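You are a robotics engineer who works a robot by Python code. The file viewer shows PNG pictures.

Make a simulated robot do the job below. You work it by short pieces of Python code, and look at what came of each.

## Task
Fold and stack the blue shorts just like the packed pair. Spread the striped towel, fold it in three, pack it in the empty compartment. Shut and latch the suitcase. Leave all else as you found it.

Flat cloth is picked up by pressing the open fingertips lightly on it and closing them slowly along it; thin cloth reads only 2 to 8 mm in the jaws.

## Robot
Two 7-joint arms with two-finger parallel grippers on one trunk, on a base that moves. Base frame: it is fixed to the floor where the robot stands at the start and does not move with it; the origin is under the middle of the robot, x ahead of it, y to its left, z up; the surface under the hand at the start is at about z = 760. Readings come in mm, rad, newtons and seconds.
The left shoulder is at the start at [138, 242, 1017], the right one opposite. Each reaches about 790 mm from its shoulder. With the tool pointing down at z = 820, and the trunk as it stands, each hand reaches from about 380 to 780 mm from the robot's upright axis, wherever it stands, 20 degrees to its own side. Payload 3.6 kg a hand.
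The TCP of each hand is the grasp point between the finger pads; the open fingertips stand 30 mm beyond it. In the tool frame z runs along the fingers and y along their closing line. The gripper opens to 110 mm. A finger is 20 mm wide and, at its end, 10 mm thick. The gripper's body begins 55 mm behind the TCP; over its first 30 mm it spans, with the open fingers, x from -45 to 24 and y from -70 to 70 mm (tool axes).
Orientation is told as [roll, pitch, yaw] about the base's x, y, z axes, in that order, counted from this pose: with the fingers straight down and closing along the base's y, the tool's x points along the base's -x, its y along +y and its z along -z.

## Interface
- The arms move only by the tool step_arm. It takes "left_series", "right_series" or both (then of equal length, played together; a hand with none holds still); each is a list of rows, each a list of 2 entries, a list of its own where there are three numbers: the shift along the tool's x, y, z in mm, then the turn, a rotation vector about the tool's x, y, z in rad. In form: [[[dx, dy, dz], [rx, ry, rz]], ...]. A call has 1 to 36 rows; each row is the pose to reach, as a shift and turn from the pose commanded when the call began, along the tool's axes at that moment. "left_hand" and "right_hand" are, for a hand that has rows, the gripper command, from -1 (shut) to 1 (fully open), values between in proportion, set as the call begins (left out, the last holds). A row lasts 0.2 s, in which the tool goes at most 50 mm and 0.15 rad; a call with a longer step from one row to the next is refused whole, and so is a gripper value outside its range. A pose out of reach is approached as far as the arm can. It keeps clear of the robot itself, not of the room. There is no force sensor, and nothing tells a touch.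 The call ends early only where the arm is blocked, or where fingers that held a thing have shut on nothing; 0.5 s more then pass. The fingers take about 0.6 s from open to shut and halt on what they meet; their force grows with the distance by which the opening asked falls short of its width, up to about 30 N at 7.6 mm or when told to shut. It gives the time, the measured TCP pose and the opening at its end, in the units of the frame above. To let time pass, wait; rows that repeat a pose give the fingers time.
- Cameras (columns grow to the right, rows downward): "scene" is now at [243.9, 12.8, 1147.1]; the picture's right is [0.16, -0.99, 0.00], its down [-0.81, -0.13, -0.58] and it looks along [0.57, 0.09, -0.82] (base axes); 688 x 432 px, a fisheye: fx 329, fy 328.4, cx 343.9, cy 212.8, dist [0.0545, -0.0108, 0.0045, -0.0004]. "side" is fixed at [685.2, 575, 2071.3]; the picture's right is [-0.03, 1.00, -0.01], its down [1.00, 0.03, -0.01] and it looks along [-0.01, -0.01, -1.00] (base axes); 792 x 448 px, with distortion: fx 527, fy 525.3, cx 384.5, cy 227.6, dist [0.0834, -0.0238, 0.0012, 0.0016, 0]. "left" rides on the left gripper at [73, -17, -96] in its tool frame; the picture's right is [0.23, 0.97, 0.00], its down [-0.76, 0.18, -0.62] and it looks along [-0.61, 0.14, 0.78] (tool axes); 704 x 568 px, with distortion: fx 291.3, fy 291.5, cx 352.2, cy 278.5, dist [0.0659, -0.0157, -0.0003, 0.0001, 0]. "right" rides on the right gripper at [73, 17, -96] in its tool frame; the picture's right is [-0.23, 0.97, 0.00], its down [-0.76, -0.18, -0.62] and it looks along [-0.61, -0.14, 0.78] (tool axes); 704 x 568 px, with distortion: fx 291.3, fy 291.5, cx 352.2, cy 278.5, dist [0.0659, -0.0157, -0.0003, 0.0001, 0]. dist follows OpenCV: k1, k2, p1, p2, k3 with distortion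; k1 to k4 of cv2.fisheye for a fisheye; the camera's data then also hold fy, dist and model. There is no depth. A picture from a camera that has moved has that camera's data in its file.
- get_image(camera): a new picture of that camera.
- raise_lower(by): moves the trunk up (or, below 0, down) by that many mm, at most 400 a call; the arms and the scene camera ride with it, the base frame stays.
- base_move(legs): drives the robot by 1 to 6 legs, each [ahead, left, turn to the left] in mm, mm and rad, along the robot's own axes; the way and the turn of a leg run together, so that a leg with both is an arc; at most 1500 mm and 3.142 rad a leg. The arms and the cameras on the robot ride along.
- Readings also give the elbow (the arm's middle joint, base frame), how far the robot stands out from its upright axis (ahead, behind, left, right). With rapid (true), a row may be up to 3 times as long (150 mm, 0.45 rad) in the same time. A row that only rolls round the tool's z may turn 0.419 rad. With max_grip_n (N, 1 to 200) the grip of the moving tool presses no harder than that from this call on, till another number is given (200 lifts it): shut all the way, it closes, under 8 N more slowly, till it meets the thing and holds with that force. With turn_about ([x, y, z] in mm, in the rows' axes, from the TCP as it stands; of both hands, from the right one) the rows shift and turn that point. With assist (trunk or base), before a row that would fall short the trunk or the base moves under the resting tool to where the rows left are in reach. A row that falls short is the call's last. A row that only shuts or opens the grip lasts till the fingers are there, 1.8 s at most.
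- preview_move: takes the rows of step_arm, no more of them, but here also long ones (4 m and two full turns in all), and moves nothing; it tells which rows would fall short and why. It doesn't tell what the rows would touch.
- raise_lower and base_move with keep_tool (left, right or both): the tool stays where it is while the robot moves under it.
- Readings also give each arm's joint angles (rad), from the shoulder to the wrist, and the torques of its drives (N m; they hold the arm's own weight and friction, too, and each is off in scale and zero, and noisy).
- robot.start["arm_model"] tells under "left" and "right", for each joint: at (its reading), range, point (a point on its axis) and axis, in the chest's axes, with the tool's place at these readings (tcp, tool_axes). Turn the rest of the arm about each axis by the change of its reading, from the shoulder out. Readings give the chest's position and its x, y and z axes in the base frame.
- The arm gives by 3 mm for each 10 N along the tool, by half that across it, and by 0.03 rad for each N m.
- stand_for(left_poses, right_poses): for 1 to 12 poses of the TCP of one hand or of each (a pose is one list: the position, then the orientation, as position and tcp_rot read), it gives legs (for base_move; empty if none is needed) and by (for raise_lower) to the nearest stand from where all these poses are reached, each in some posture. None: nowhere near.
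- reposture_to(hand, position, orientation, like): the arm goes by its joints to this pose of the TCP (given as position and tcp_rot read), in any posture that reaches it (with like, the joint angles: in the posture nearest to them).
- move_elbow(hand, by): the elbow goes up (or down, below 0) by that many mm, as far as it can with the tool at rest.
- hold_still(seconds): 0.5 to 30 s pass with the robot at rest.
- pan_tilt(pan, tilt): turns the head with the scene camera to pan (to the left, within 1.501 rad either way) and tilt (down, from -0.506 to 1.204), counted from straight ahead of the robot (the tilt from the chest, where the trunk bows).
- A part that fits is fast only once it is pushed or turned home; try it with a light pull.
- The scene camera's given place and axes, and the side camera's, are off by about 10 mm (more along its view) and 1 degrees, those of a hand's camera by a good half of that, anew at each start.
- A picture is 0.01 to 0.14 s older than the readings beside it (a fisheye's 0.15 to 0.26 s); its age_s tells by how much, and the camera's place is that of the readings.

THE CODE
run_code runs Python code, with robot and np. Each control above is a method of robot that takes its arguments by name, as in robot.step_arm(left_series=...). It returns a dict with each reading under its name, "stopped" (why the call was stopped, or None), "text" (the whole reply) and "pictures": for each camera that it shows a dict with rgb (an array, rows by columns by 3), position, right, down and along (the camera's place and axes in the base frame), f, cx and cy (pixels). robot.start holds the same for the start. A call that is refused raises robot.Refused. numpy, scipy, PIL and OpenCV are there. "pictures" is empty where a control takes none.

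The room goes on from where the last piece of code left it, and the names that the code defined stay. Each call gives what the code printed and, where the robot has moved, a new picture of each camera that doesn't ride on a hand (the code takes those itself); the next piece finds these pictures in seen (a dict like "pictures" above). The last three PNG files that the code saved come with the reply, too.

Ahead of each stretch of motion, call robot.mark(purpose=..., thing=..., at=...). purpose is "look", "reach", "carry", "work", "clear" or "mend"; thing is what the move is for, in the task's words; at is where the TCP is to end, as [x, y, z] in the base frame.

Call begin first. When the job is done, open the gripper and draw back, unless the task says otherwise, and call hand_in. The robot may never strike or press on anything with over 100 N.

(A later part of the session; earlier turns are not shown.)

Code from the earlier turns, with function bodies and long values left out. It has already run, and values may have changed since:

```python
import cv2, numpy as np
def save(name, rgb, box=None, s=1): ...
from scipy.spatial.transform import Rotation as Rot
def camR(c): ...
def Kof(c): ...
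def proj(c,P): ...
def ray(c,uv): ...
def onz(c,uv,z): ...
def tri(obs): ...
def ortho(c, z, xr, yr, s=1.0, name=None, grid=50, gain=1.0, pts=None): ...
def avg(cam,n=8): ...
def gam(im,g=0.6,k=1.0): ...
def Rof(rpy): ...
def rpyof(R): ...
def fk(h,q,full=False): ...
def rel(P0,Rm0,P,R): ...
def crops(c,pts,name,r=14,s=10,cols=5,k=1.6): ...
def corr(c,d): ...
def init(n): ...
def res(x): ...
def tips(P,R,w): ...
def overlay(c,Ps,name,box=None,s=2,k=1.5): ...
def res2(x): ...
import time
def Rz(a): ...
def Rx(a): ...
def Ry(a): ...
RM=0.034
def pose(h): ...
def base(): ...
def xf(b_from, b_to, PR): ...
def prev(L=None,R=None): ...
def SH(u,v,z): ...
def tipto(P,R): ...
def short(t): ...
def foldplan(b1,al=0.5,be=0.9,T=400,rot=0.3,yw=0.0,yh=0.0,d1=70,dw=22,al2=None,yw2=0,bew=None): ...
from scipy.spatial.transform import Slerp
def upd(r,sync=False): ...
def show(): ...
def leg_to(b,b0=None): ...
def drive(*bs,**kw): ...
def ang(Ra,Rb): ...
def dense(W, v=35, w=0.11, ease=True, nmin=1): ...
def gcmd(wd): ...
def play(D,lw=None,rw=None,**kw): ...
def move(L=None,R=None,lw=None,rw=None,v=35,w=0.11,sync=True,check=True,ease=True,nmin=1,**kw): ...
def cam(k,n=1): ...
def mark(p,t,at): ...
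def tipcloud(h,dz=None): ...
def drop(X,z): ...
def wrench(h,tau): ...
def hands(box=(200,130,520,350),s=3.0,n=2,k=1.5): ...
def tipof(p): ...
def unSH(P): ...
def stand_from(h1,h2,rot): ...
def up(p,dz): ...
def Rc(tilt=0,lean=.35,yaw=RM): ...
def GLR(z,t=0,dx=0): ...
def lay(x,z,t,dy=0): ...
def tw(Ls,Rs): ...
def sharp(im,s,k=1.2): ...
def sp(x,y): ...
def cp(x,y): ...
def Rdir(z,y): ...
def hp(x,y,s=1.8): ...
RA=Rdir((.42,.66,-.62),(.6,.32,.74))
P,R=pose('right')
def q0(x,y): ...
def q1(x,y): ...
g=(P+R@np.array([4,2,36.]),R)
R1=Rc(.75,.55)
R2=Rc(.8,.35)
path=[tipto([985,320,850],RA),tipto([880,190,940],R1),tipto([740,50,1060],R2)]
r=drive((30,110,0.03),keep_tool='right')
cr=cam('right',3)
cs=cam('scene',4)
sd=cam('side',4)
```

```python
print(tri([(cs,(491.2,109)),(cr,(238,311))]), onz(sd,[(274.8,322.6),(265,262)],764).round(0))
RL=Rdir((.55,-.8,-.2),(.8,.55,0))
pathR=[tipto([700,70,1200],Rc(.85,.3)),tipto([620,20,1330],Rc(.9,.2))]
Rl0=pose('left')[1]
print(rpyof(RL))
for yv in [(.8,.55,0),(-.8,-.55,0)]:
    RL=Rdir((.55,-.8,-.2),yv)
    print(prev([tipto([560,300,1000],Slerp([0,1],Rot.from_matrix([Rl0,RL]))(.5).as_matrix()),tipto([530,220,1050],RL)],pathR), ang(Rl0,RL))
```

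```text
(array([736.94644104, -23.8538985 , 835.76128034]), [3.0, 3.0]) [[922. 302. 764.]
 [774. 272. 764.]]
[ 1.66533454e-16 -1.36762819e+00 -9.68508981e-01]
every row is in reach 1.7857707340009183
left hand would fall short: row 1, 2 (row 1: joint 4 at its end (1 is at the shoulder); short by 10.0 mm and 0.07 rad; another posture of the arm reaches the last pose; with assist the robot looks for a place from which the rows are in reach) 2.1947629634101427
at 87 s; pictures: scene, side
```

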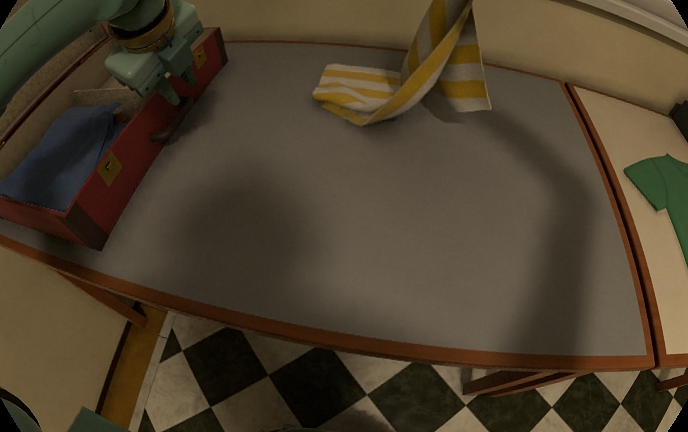

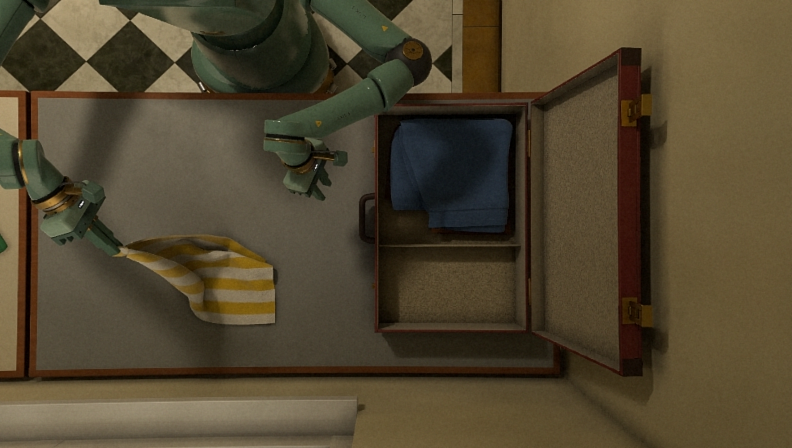

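```python
RL=Rdir((.5,-.82,-.28),(.85,.52,0))
pl=[tipto([560,340,970],Slerp([0,1],Rot.from_matrix([Rl0,RL]))(.5).as_matrix()),tipto([530,250,1070],RL)]
mark('work','striped towel',pathR[-1][0])
r=move(L=pl,R=pathR,lw=70,v=28,max_grip_n=200)
mark('look','striped towel',pathR[-1][0])
r=robot.pan_tilt(pan=0.0,tilt=0.5); upd(r); show()
```

```text
left [514.3, 275.0, 1078.1] [0.016, -1.284, -1.038] w 70.5 err [-0.7  0.4 -0.3] elbow [272.0, 647.0, 1006.9]
   q [1.66, 1.246, -0.831, 2.323, 1.998, -0.822, 0.295] tau [8.52, 2.08, 5.97, -1.64, -0.01, 0.73, 0.01]
right [596.1, 12.2, 1347.7] [0.911, 0.127, -1.381] w 2.6 err [-1.1 -1.1 -0.6] elbow [368.9, -208.0, 1249.9]
   q [2.758, 0.363, -1.265, 1.161, -2.278, 2.056, -1.466] tau [12.45, 0.53, 5.03, -3.43, -0.66, -0.6, 0.05]
base [31.2, 109.2, 0.034] chest [148.9, 111.9, 1023.9] t 93.1
at 93 s; pictures: scene, side
```

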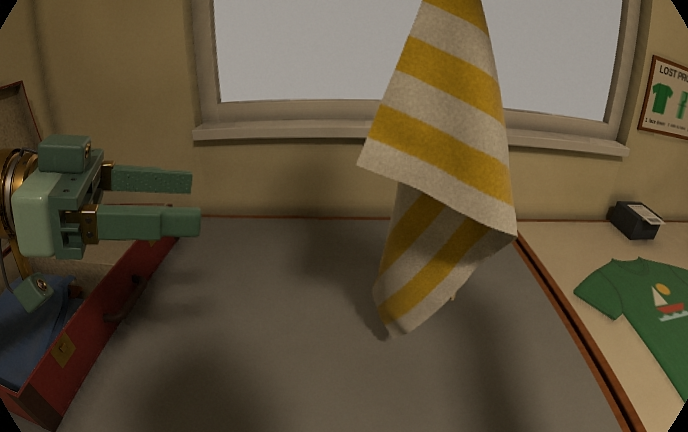

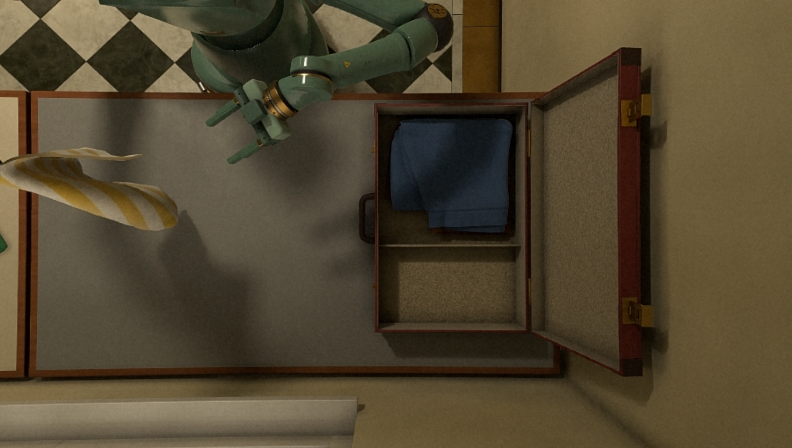

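```python
cl=cam('left',1);cr=cam('right',1);cs=cam('scene',1)
save('a.png',gam(cl['f32'],.7,1.4),None,1.4);save('b.png',gam(cr['f32'],.7,1.4),None,1.4);save('c.png',gam(cs['f32'],.7,1.8),(200,0,560,330),3.2)
```

```text
at 95 s; pictures: a.png, b.png, c.png
```

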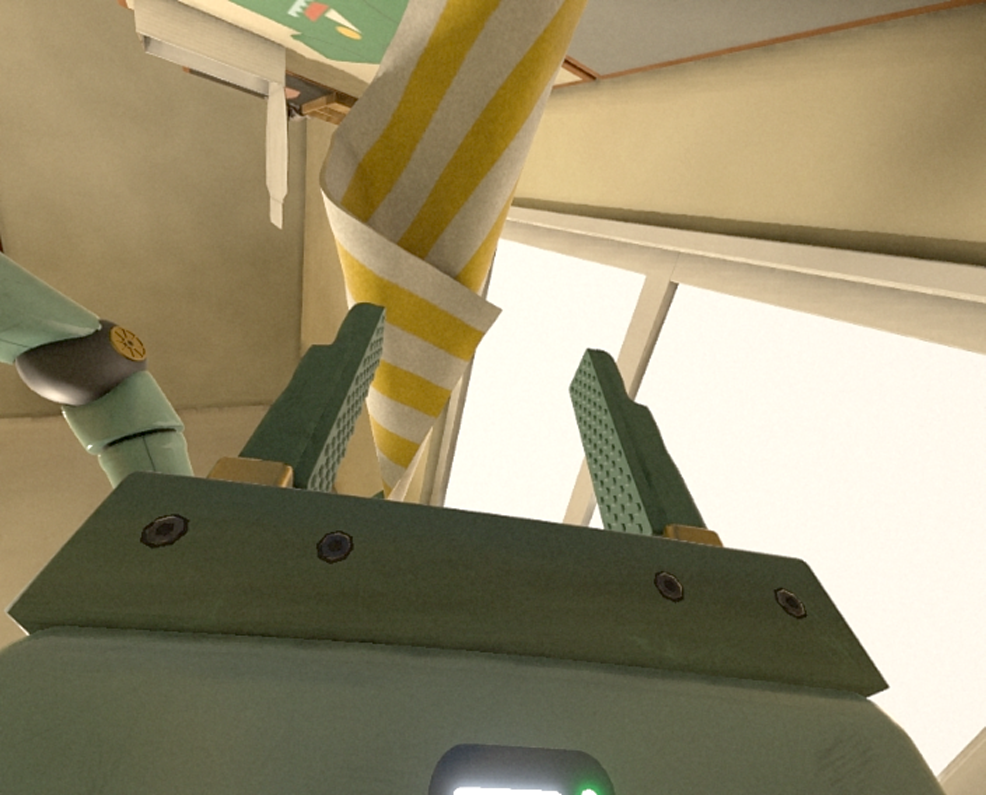

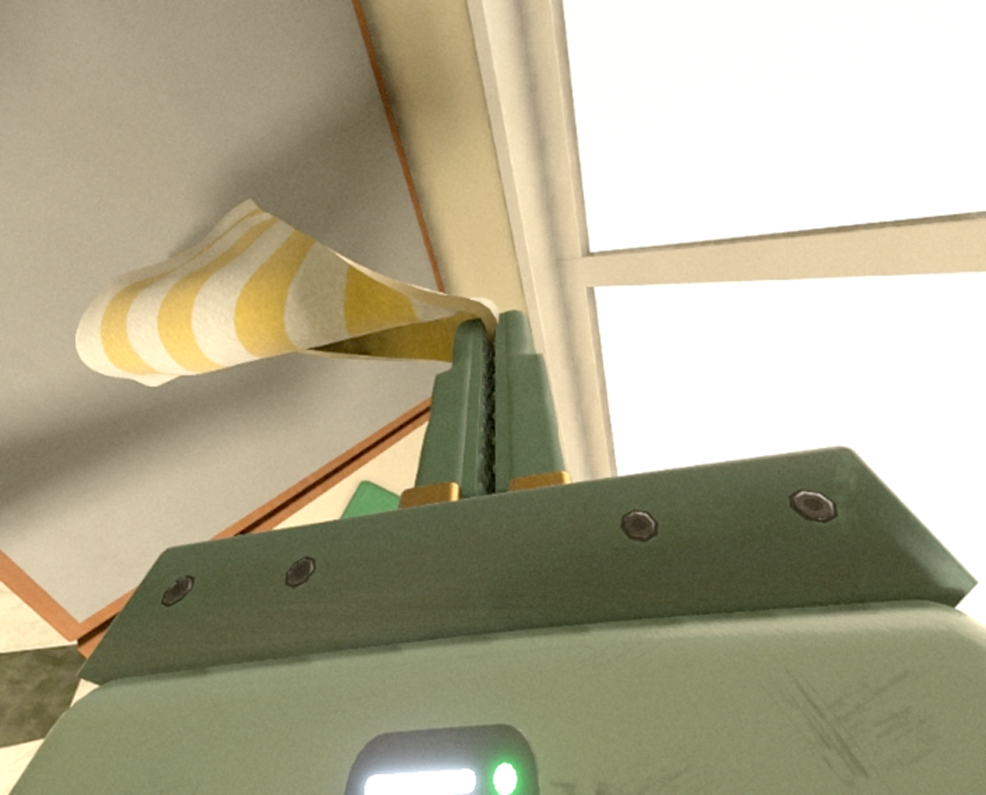

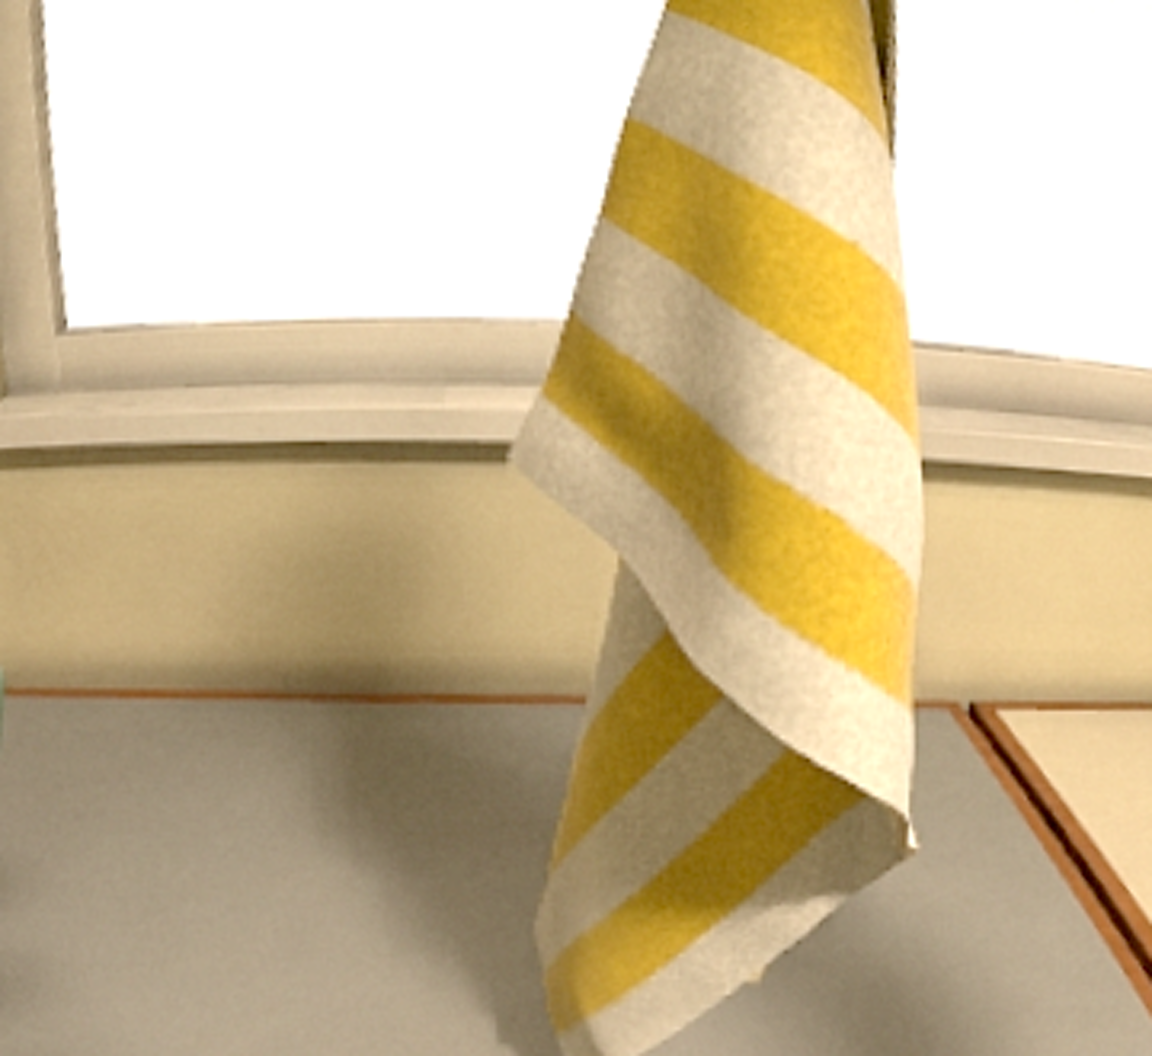

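```python
for i in range(5):
    c=cam('scene',1); 
    im=c['f32'][140:190,340:400]; m=(im.sum(2)>im[:,:5].sum(2).max(1,keepdims=True)+12)
    print(i,end=' ')
    time.sleep(.3)
cl=cam('left',2);cr=cam('right',2);cs=cam('scene',2);sd=cam('side',2)
save('a.png',gam(cl['f32'],.7,1.4),(200,100,440,320),4.5);save('b.png',gam(cs['f32'],.7,1.8),(330,90,530,260),6);save('c.png',gam(sd['f32'],.7,1.8),(0,130,200,250),6)
```

```text
0 1 2 3 4
at 101 s; pictures: a.png, b.png, c.png
```

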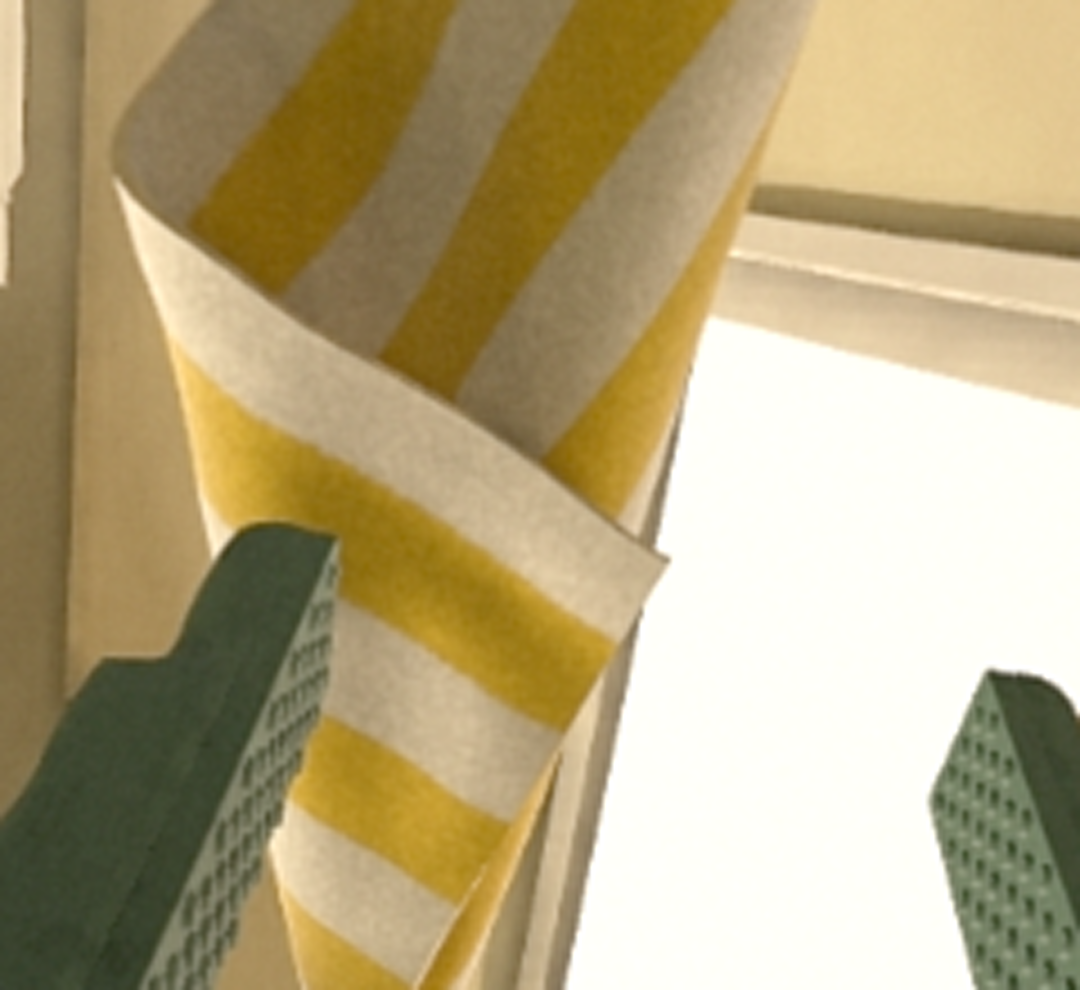

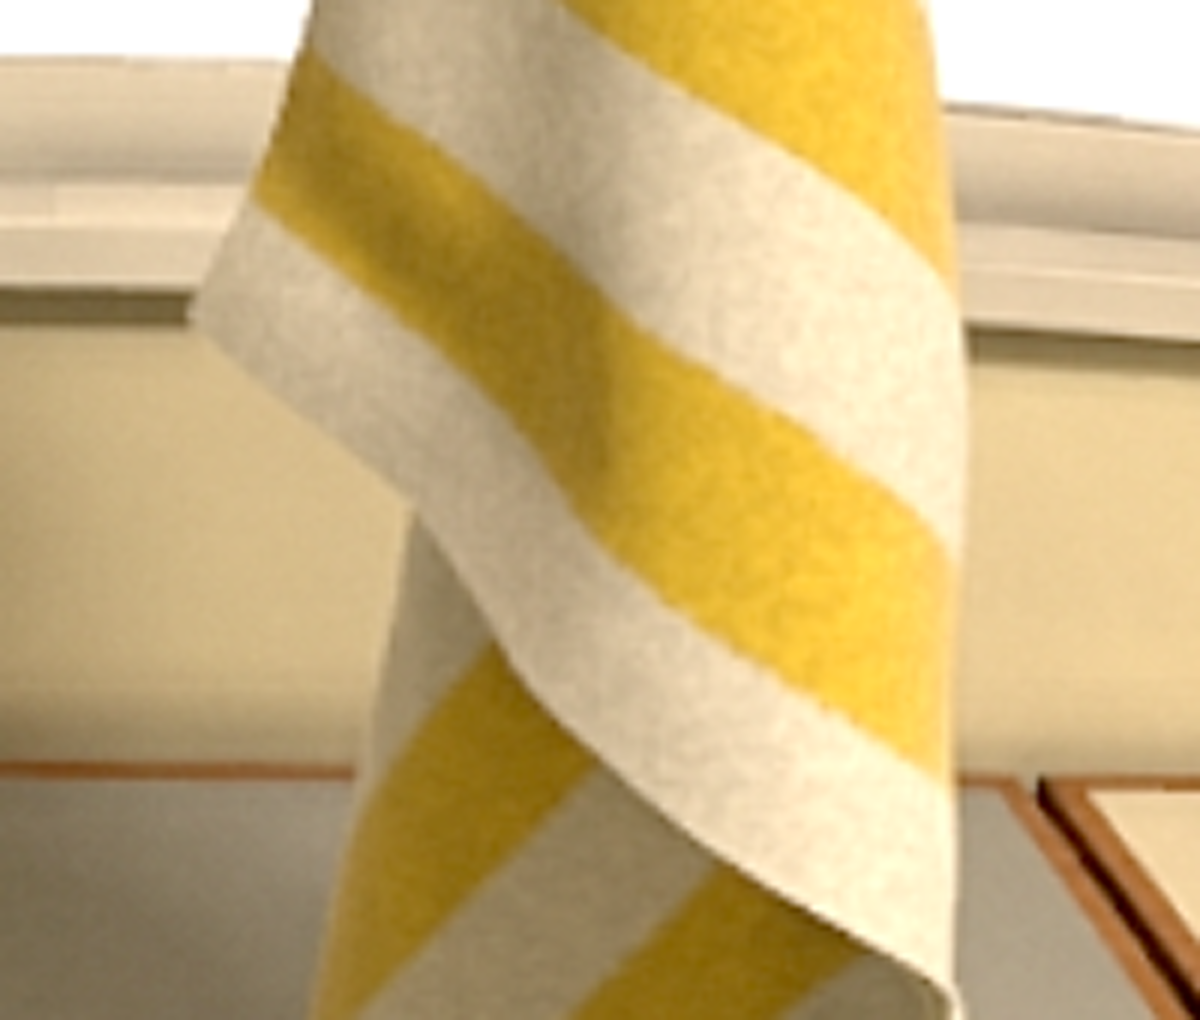

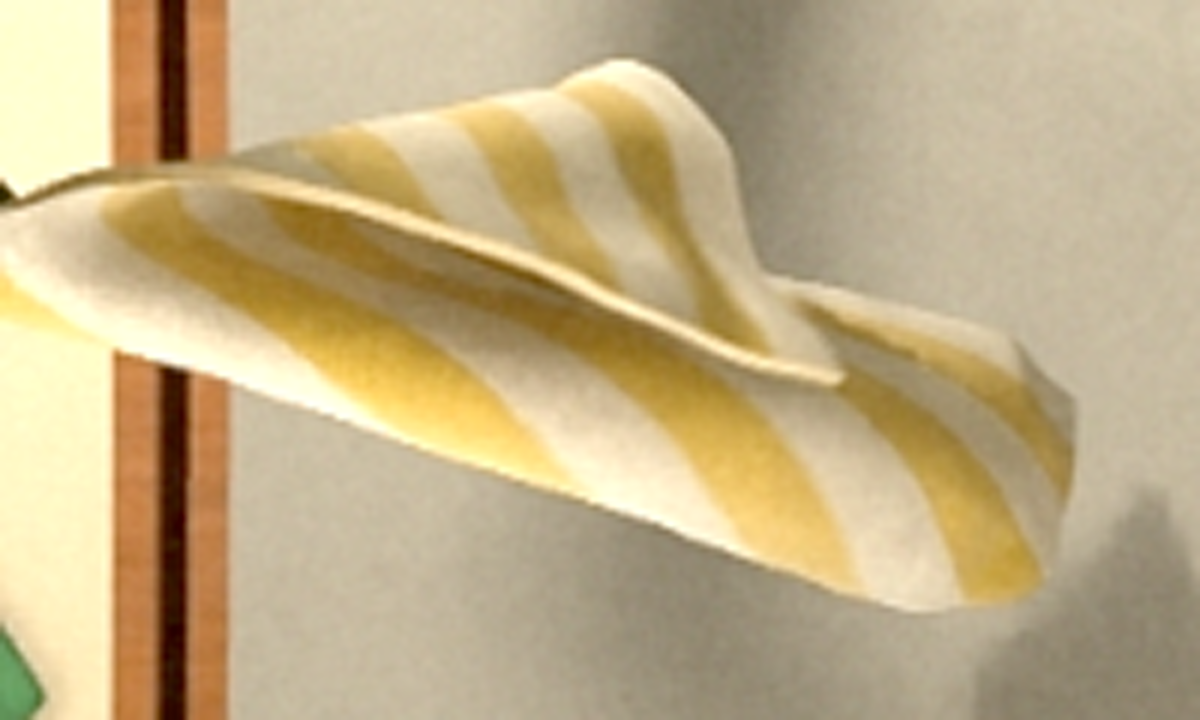

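```python
def corner_scene(c):
    im=c['rgb'][125:175,335:395].astype(float)
    return im
prevc=None
for i in range(10):
    r_=robot.get_image(camera='side'); c=r_['pictures']['side']; im=cv2.GaussianBlur(c['rgb'][135:240,0:200].astype(np.float32),(0,0),1.2)
    if prevc is not None:
        f=cv2.calcOpticalFlowFarneback(prevc.mean(2).astype(np.uint8),im.mean(2).astype(np.uint8),None,.5,3,15,3,5,1.1,0)
        print(r_.get('taken'),np.abs(im-prevc).max().round(0),f[50:62,110:138].mean((0,1)).round(2))
    prevc=im; time.sleep(.45)
cl=cam('left',1);cs=cam('scene',1);sd=cam('side',1)
save('a.png',gam(cl['f32'],.7,1.4),(200,100,440,320),4.5);save('b.png',gam(cs['f32'],.7,1.8),(330,90,530,260),6);save('c.png',gam(sd['f32'],.7,1.8),(0,130,200,250),6)
```

```text
5.0 [0.08 0.02]
 5.0 [-0.03 -0.02]
 5.0 [-0.03  0.03]
 5.0 [ 0.   -0.04]
 5.0 [-0.08 -0.02]
 5.0 [0.04 0.  ]
 4.0 [0.02 0.01]
 4.0 [0.02 0.03]
 4.0 [-0.05 -0.02]
at 104 s; pictures: a.png, b.png, c.png
```

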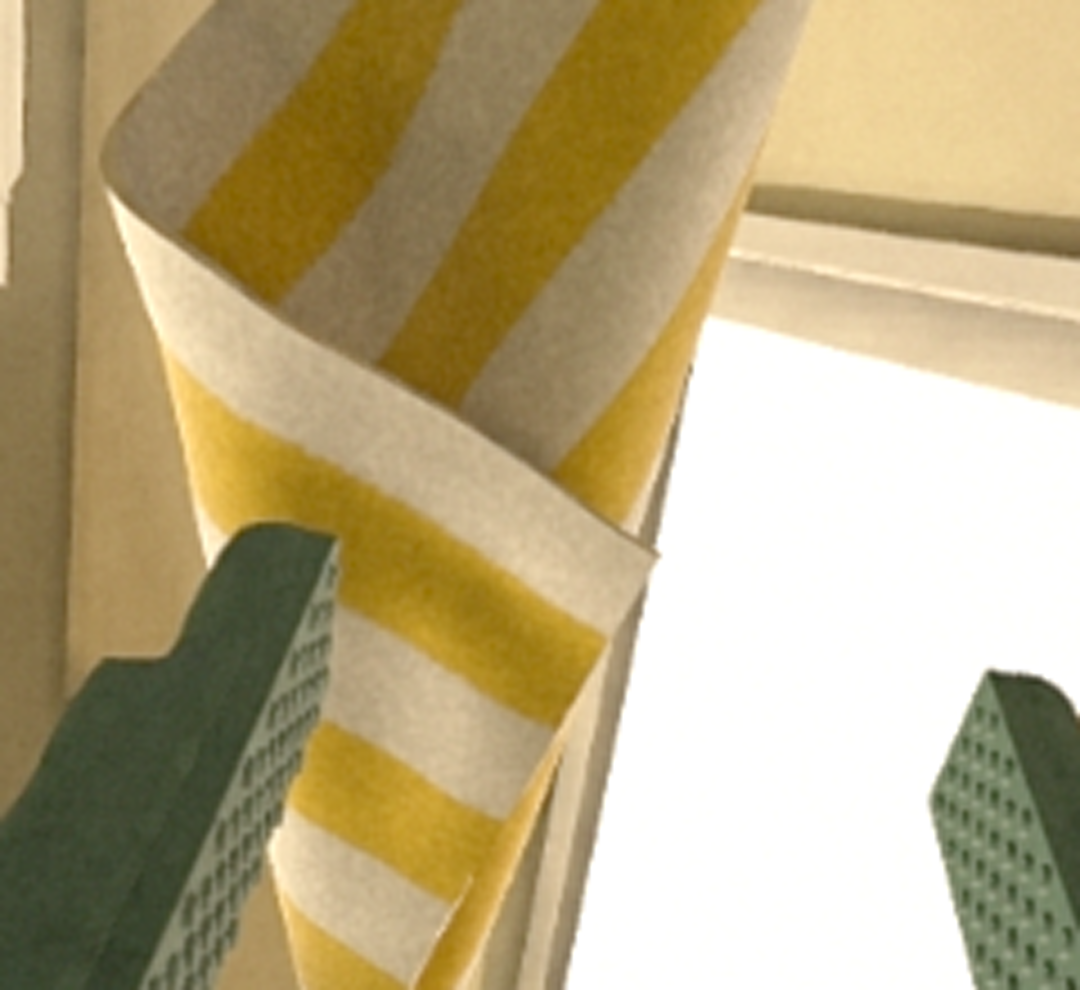

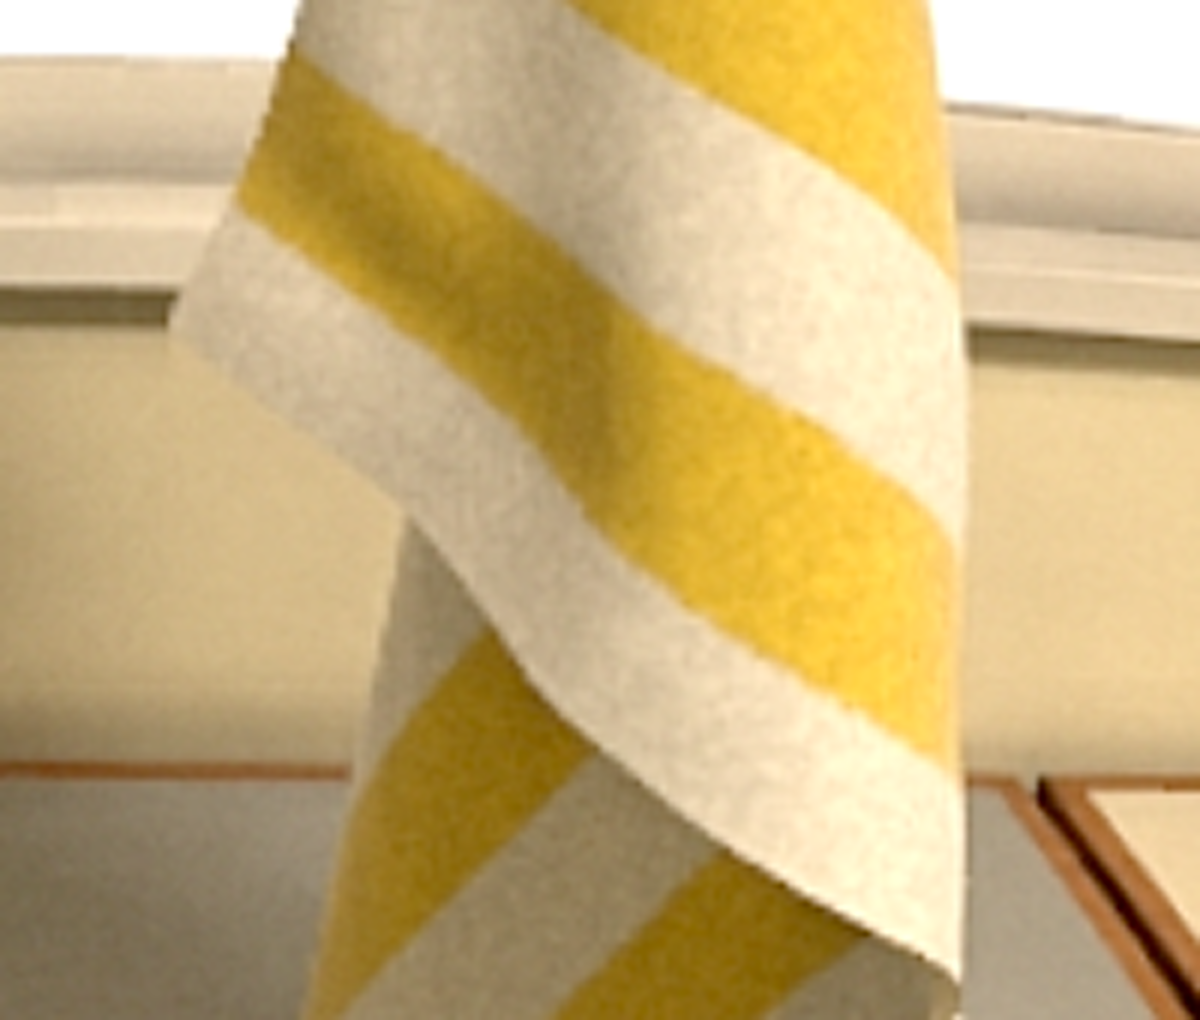

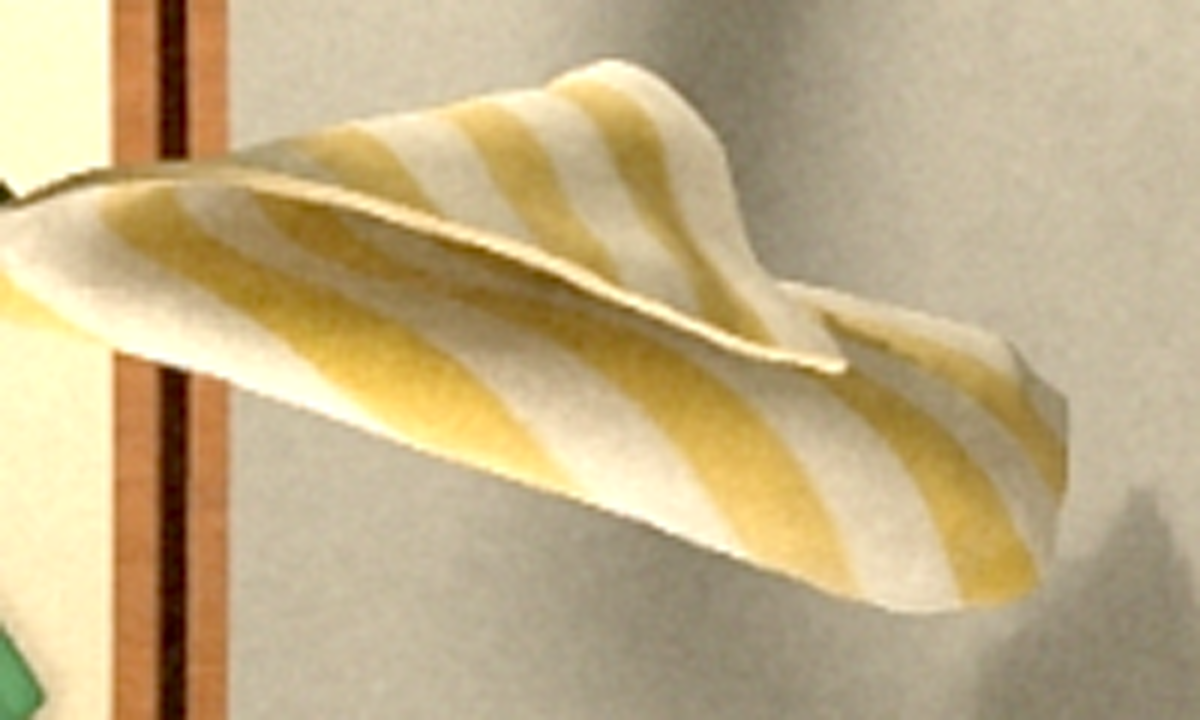

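```python
def a_(x,y): return (200+x/4.5-.5,100+y/4.5-.5)
def b_(x,y): return (330+x/6-.5,90+y/6-.5)
def c_(x,y): return (x/6-.5,130+y/6-.5)
Cc,e=tri([(cl,a_(659,552)),(cs,b_(167,333)),(sd,c_(846,368))]); print(Cc,e)
Cs,e=tri([(cl,a_(607,638)),(cs,b_(237,198))]); print(Cs,e)
Cs2,e=tri([(cl,a_(555,730)),(cs,b_(292,52))]); print(Cs2,e)
for uv in [(600,518),(550,485),(500,450),(450,415),(400,380)]:
    print(uv,[ (tri([(cl,a_(*uv)),(cs,b_(*q))])[0].round(0).tolist(),tri([(cl,a_(*uv)),(cs,b_(*q))])[1][0]) for q in [(250,395),(330,455),(400,508)]])
print(tri([(cl,a_(659,552)),(cs,b_(167,333))]),tri([(cl,a_(659,552)),(sd,c_(846,368))]))
```

```text
[ 626.8910947   115.03804123 1087.95771539] [1.2, 0.8, 1.1]
[ 622.7626385   104.8325815  1112.53085692] [0.6, 0.6]
[ 617.18061499   97.63516388 1138.5659347 ] [1.5, 1.5]
(600, 518) [([615.0, 102.0, 1083.0], 2.2), ([618.0, 92.0, 1078.0], 9.3), ([619.0, 82.0, 1075.0], 15.6)]
(550, 485) [([604.0, 101.0, 1082.0], 2.9), ([607.0, 90.0, 1077.0], 3.8), ([609.0, 80.0, 1074.0], 9.8)]
(500, 450) [([593.0, 100.0, 1080.0], 8.0), ([596.0, 89.0, 1076.0], 1.6), ([598.0, 79.0, 1072.0], 4.1)]
(450, 415) [([582.0, 99.0, 1079.0], 12.7), ([585.0, 88.0, 1075.0], 6.8), ([588.0, 78.0, 1071.0], 1.3)]
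(400, 380) [([572.0, 99.0, 1078.0], 17.2), ([575.0, 88.0, 1074.0], 11.6), ([577.0, 78.0, 1070.0], 6.5)]
(array([ 625.07285043,  115.59337108, 1088.12937338]), [0.4, 0.4]) (array([ 627.1673049 ,  114.71511455, 1088.54603587]), [1.0, 1.0])
at 104 s; pictures: none, as the robot has not moved
```

```python
RC=Rdir((-.15,-.9,-.4),(.97,-.2,.08)); PC=np.array([613,100,1092.5])
mark('reach','striped towel',tipto(PC,RC)[0])
r=move(L=[tipto(PC-70*RC[:,2]+[-8,0,0],RC),tipto(PC,RC)],lw=56,v=25); show()
cl=cam('left',1); save('a.png',gam(cl['f32'],.7,1.4),(200,100,480,340),4)
cs=cam('scene',1); save('b.png',gam(cs['f32'],.7,1.8),(280,70,480,240),6)
```

```text
left [617.7, 126.8, 1104.4] [0.197, -1.152, -1.955] w 56.4 err [ 0.2 -0.3 -0.1] elbow [461.1, 443.1, 1012.2]
   q [1.826, 0.325, -0.817, 1.283, 2.608, -1.677, -0.297] tau [16.59, -0.35, 5.7, 1.42, 0.56, 0.78, -0.02]
right [596.6, 12.4, 1348.0] [0.911, 0.127, -1.381] w 2.6 err [-0.6 -0.9 -0.3] elbow [369.2, -207.1, 1250.2]
   q [2.761, 0.36, -1.267, 1.154, -2.276, 2.056, -1.47] tau [12.31, 0.89, 5.02, -3.46, -0.67, -0.59, 0.06]
base [31.1, 109.2, 0.034] chest [149.5, 112.1, 1023.1] t 106.6
at 107 s; pictures: scene, side, a.png, b.png
```

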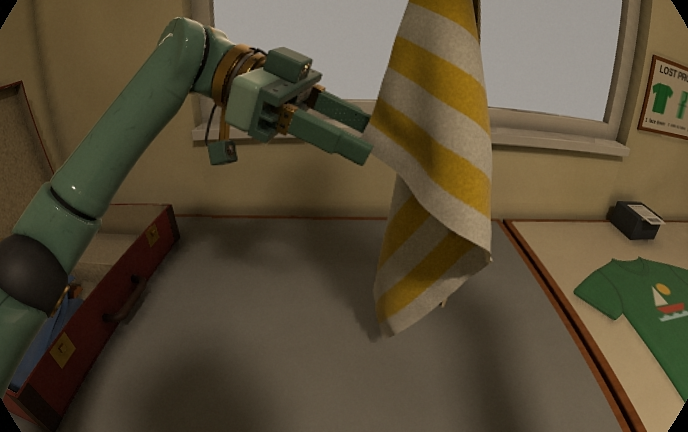

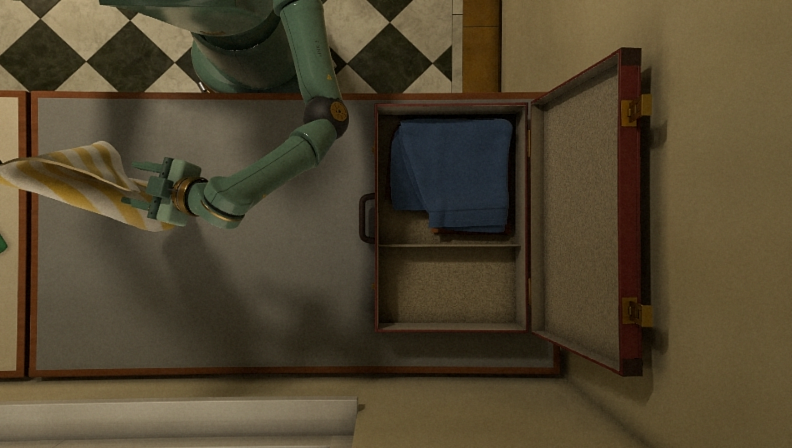

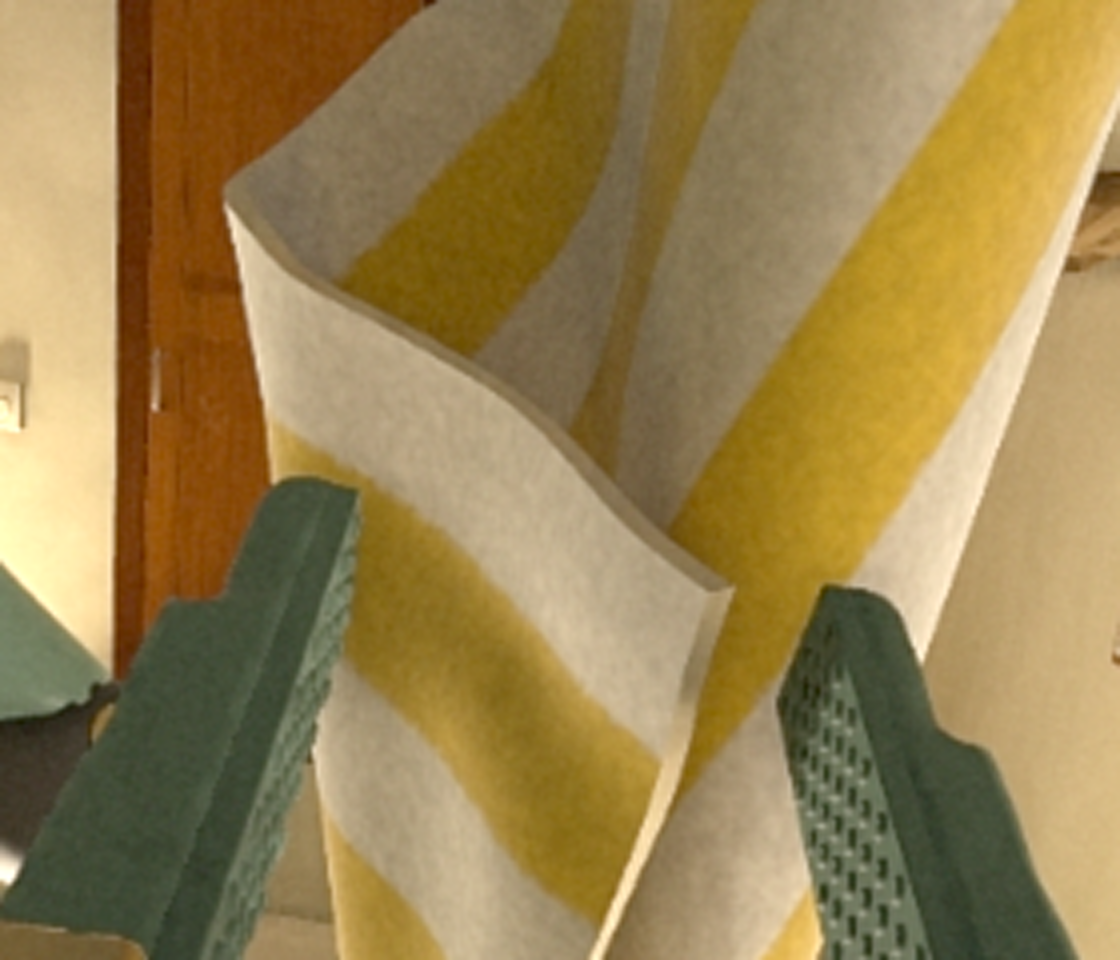

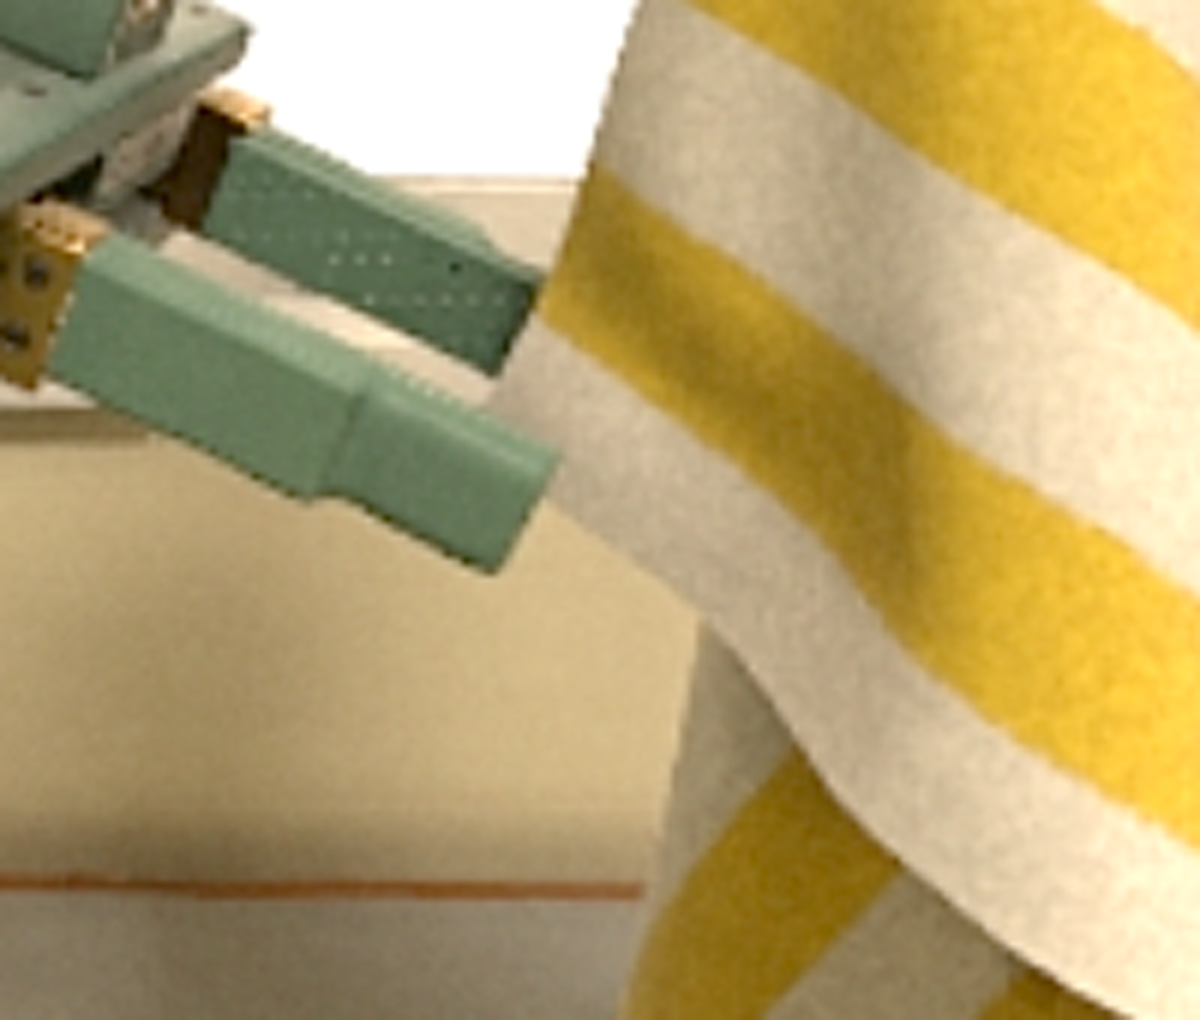

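```python
g=tipto(PC+7*RC[:,2]+3*RC[:,1],RC)
r=play({'left':[g,g,g]},lw=0,max_grip_n=30); show()
cl=cam('left',1); save('a.png',gam(cl['f32'],.7,1.4),(200,100,480,340),4)
cs=cam('scene',1); save('b.png',gam(cs['f32'],.7,1.8),(280,70,480,240),6)
```

```text
left [619.0, 119.2, 1102.4] [0.19, -1.154, -1.949] w 2.9 err [-0.4 -1.   0.4] elbow [462.1, 437.0, 1011.9]
   q [1.826, 0.305, -0.822, 1.269, 2.595, -1.67, -0.302] tau [17.31, 0.17, 5.72, 1.68, 0.58, 0.77, 0.05]
right [596.6, 12.5, 1348.1] [0.911, 0.127, -1.381] w 2.6 err [-0.6 -0.8 -0.2] elbow [369.2, -207.1, 1250.2]
   q [2.761, 0.36, -1.267, 1.154, -2.276, 2.056, -1.47] tau [12.66, 0.32, 4.95, -3.5, -0.65, -0.62, 0.07]
base [31.2, 109.2, 0.034] chest [149.4, 112.2, 1023.1] t 107.3
at 108 s; pictures: scene, side, a.png, b.png
```

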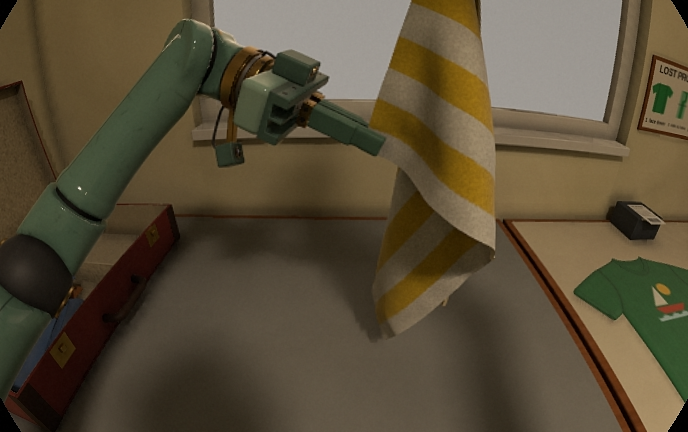

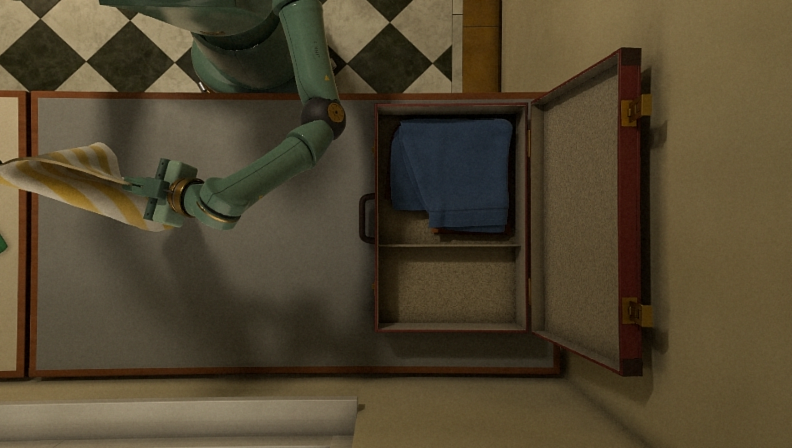

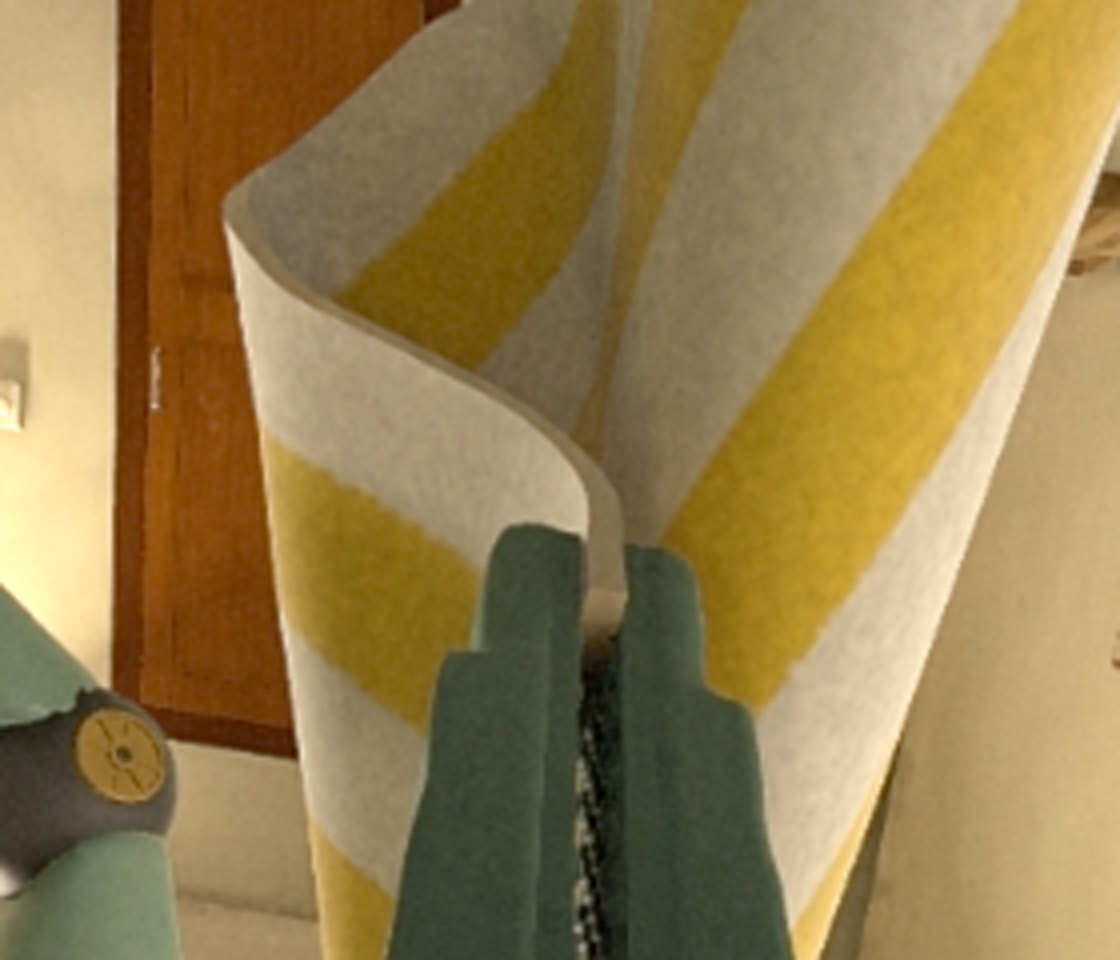

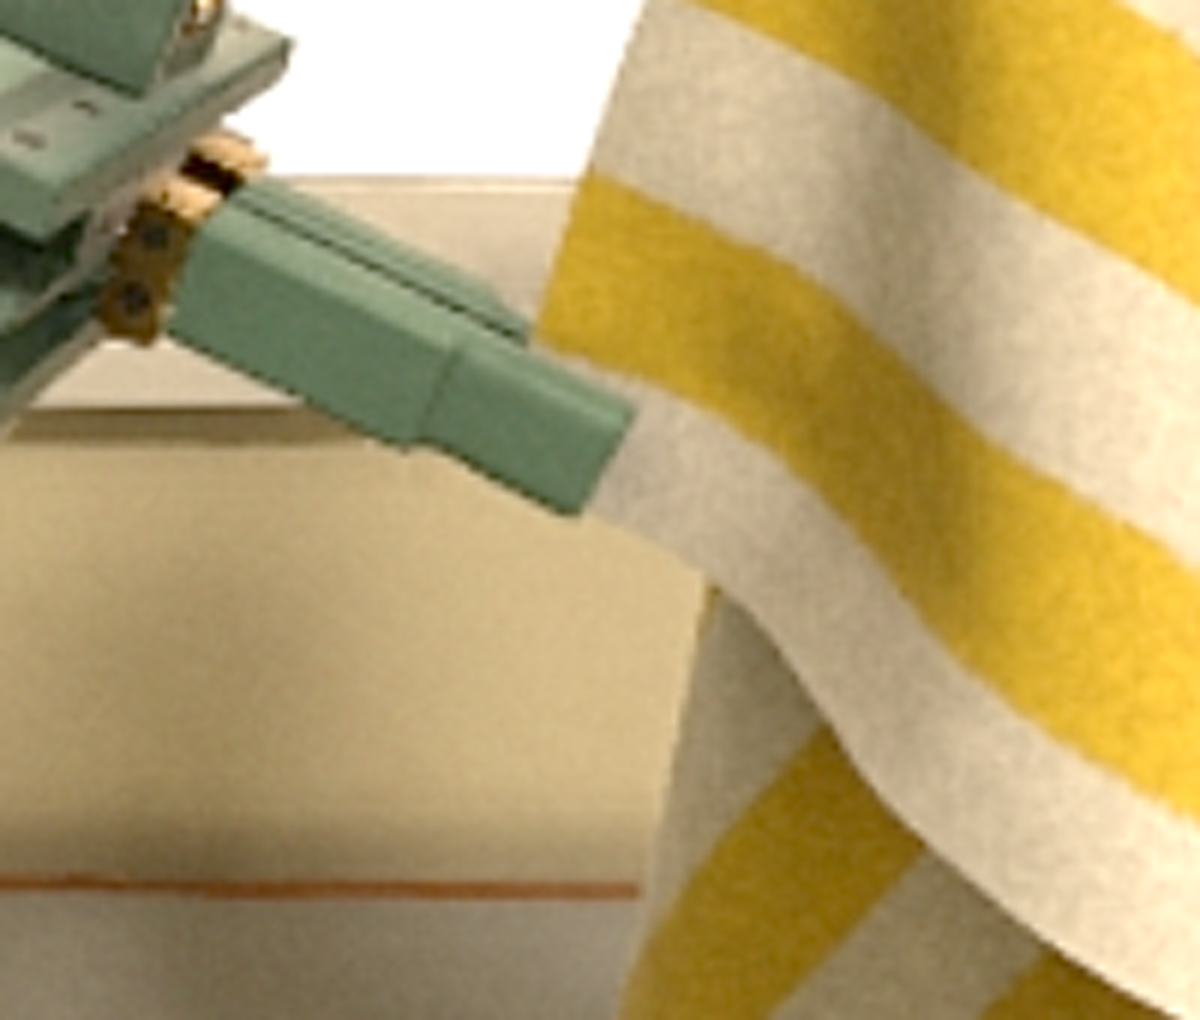

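```python
YC=110
def TW(x,z,t,half=128,ll=0,lr=0):
    c=np.array([x,YC+(x-600)*RM,z]); d=Rz(RM)@np.array([0,half,0])
    return tipto(c+d,Rc(t,ll)),tipto(c-d,Rc(t,lr))
e=TW(850,1290,1.15)
Rl=pose('left')[1]; mL=Rc(.9,-.35)
sl=Slerp([0,1],Rot.from_matrix([Rl,mL]))
Ls=[tipto([650,165,1125],sl(.35).as_matrix()),tipto([700,222,1205],sl(.75).as_matrix()),tipto([770,243,1275],mL),e[0]]
Rs=[tipto([650,5,1320],Rc(.9,.2)),tipto([700,-10,1305],Rc(.95,.15)),tipto([775,-11,1295],Rc(1.05,.05)),e[1]]
print(tw(Ls,Rs))
seq=[TW(850,1240,1.15),TW(760,1140,1.05),TW(640,1015,.95)]
print(prev(Ls+[p[0] for p in seq],Rs+[p[1] for p in seq]))
for bx in(-100,-150,-200):
    b=(bx,105,RM); s2=[TW(640,1015,.95),TW(500,875,.9),TW(395,778,.8)]
    print(bx,short(prev(Ls+[xf(b,base(),p[0]) for p in s2],Rs+[xf(b,base(),p[1]) for p in s2])))
```

```text
[252, 253, 255, 256]
left hand would fall short: row 4 (row 4: the arm is stretched; short by 25.0 mm and 0.14 rad; another posture of the arm reaches the last pose; with assist the robot looks for a place from which the rows are in reach)
right hand would fall short: row 4 (row 4: the arm is stretched; short by 14.0 mm and 0.017 rad; another posture of the arm reaches the last pose; with assist the robot looks for a place from which the rows are in reach)
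-100 left hand would fall short: row 4 (row 4: the arm is stretched; short by 25.0 mm and 0.14 rad; another posture | right hand would fall short: row 4, 7 (row 4: the arm is stretched; short by 14.0 mm and 0.017 rad; the last p
-150 left hand would fall short: row 4 (row 4: the arm is stretched; short by 25.0 mm and 0.14 rad; another posture | right hand would fall short: row 4, 7 (row 4: the arm is stretched; short by 14.0 mm and 0.017 rad; another po
-200 left hand would fall short: row 4 (row 4: the arm is stretched; short by 25.0 mm and 0.14 rad; another posture | right hand would fall short: row 4 (row 4: the arm is stretched; short by 14.0 mm and 0.017 rad; another postu
at 109 s; pictures: scene, side
```

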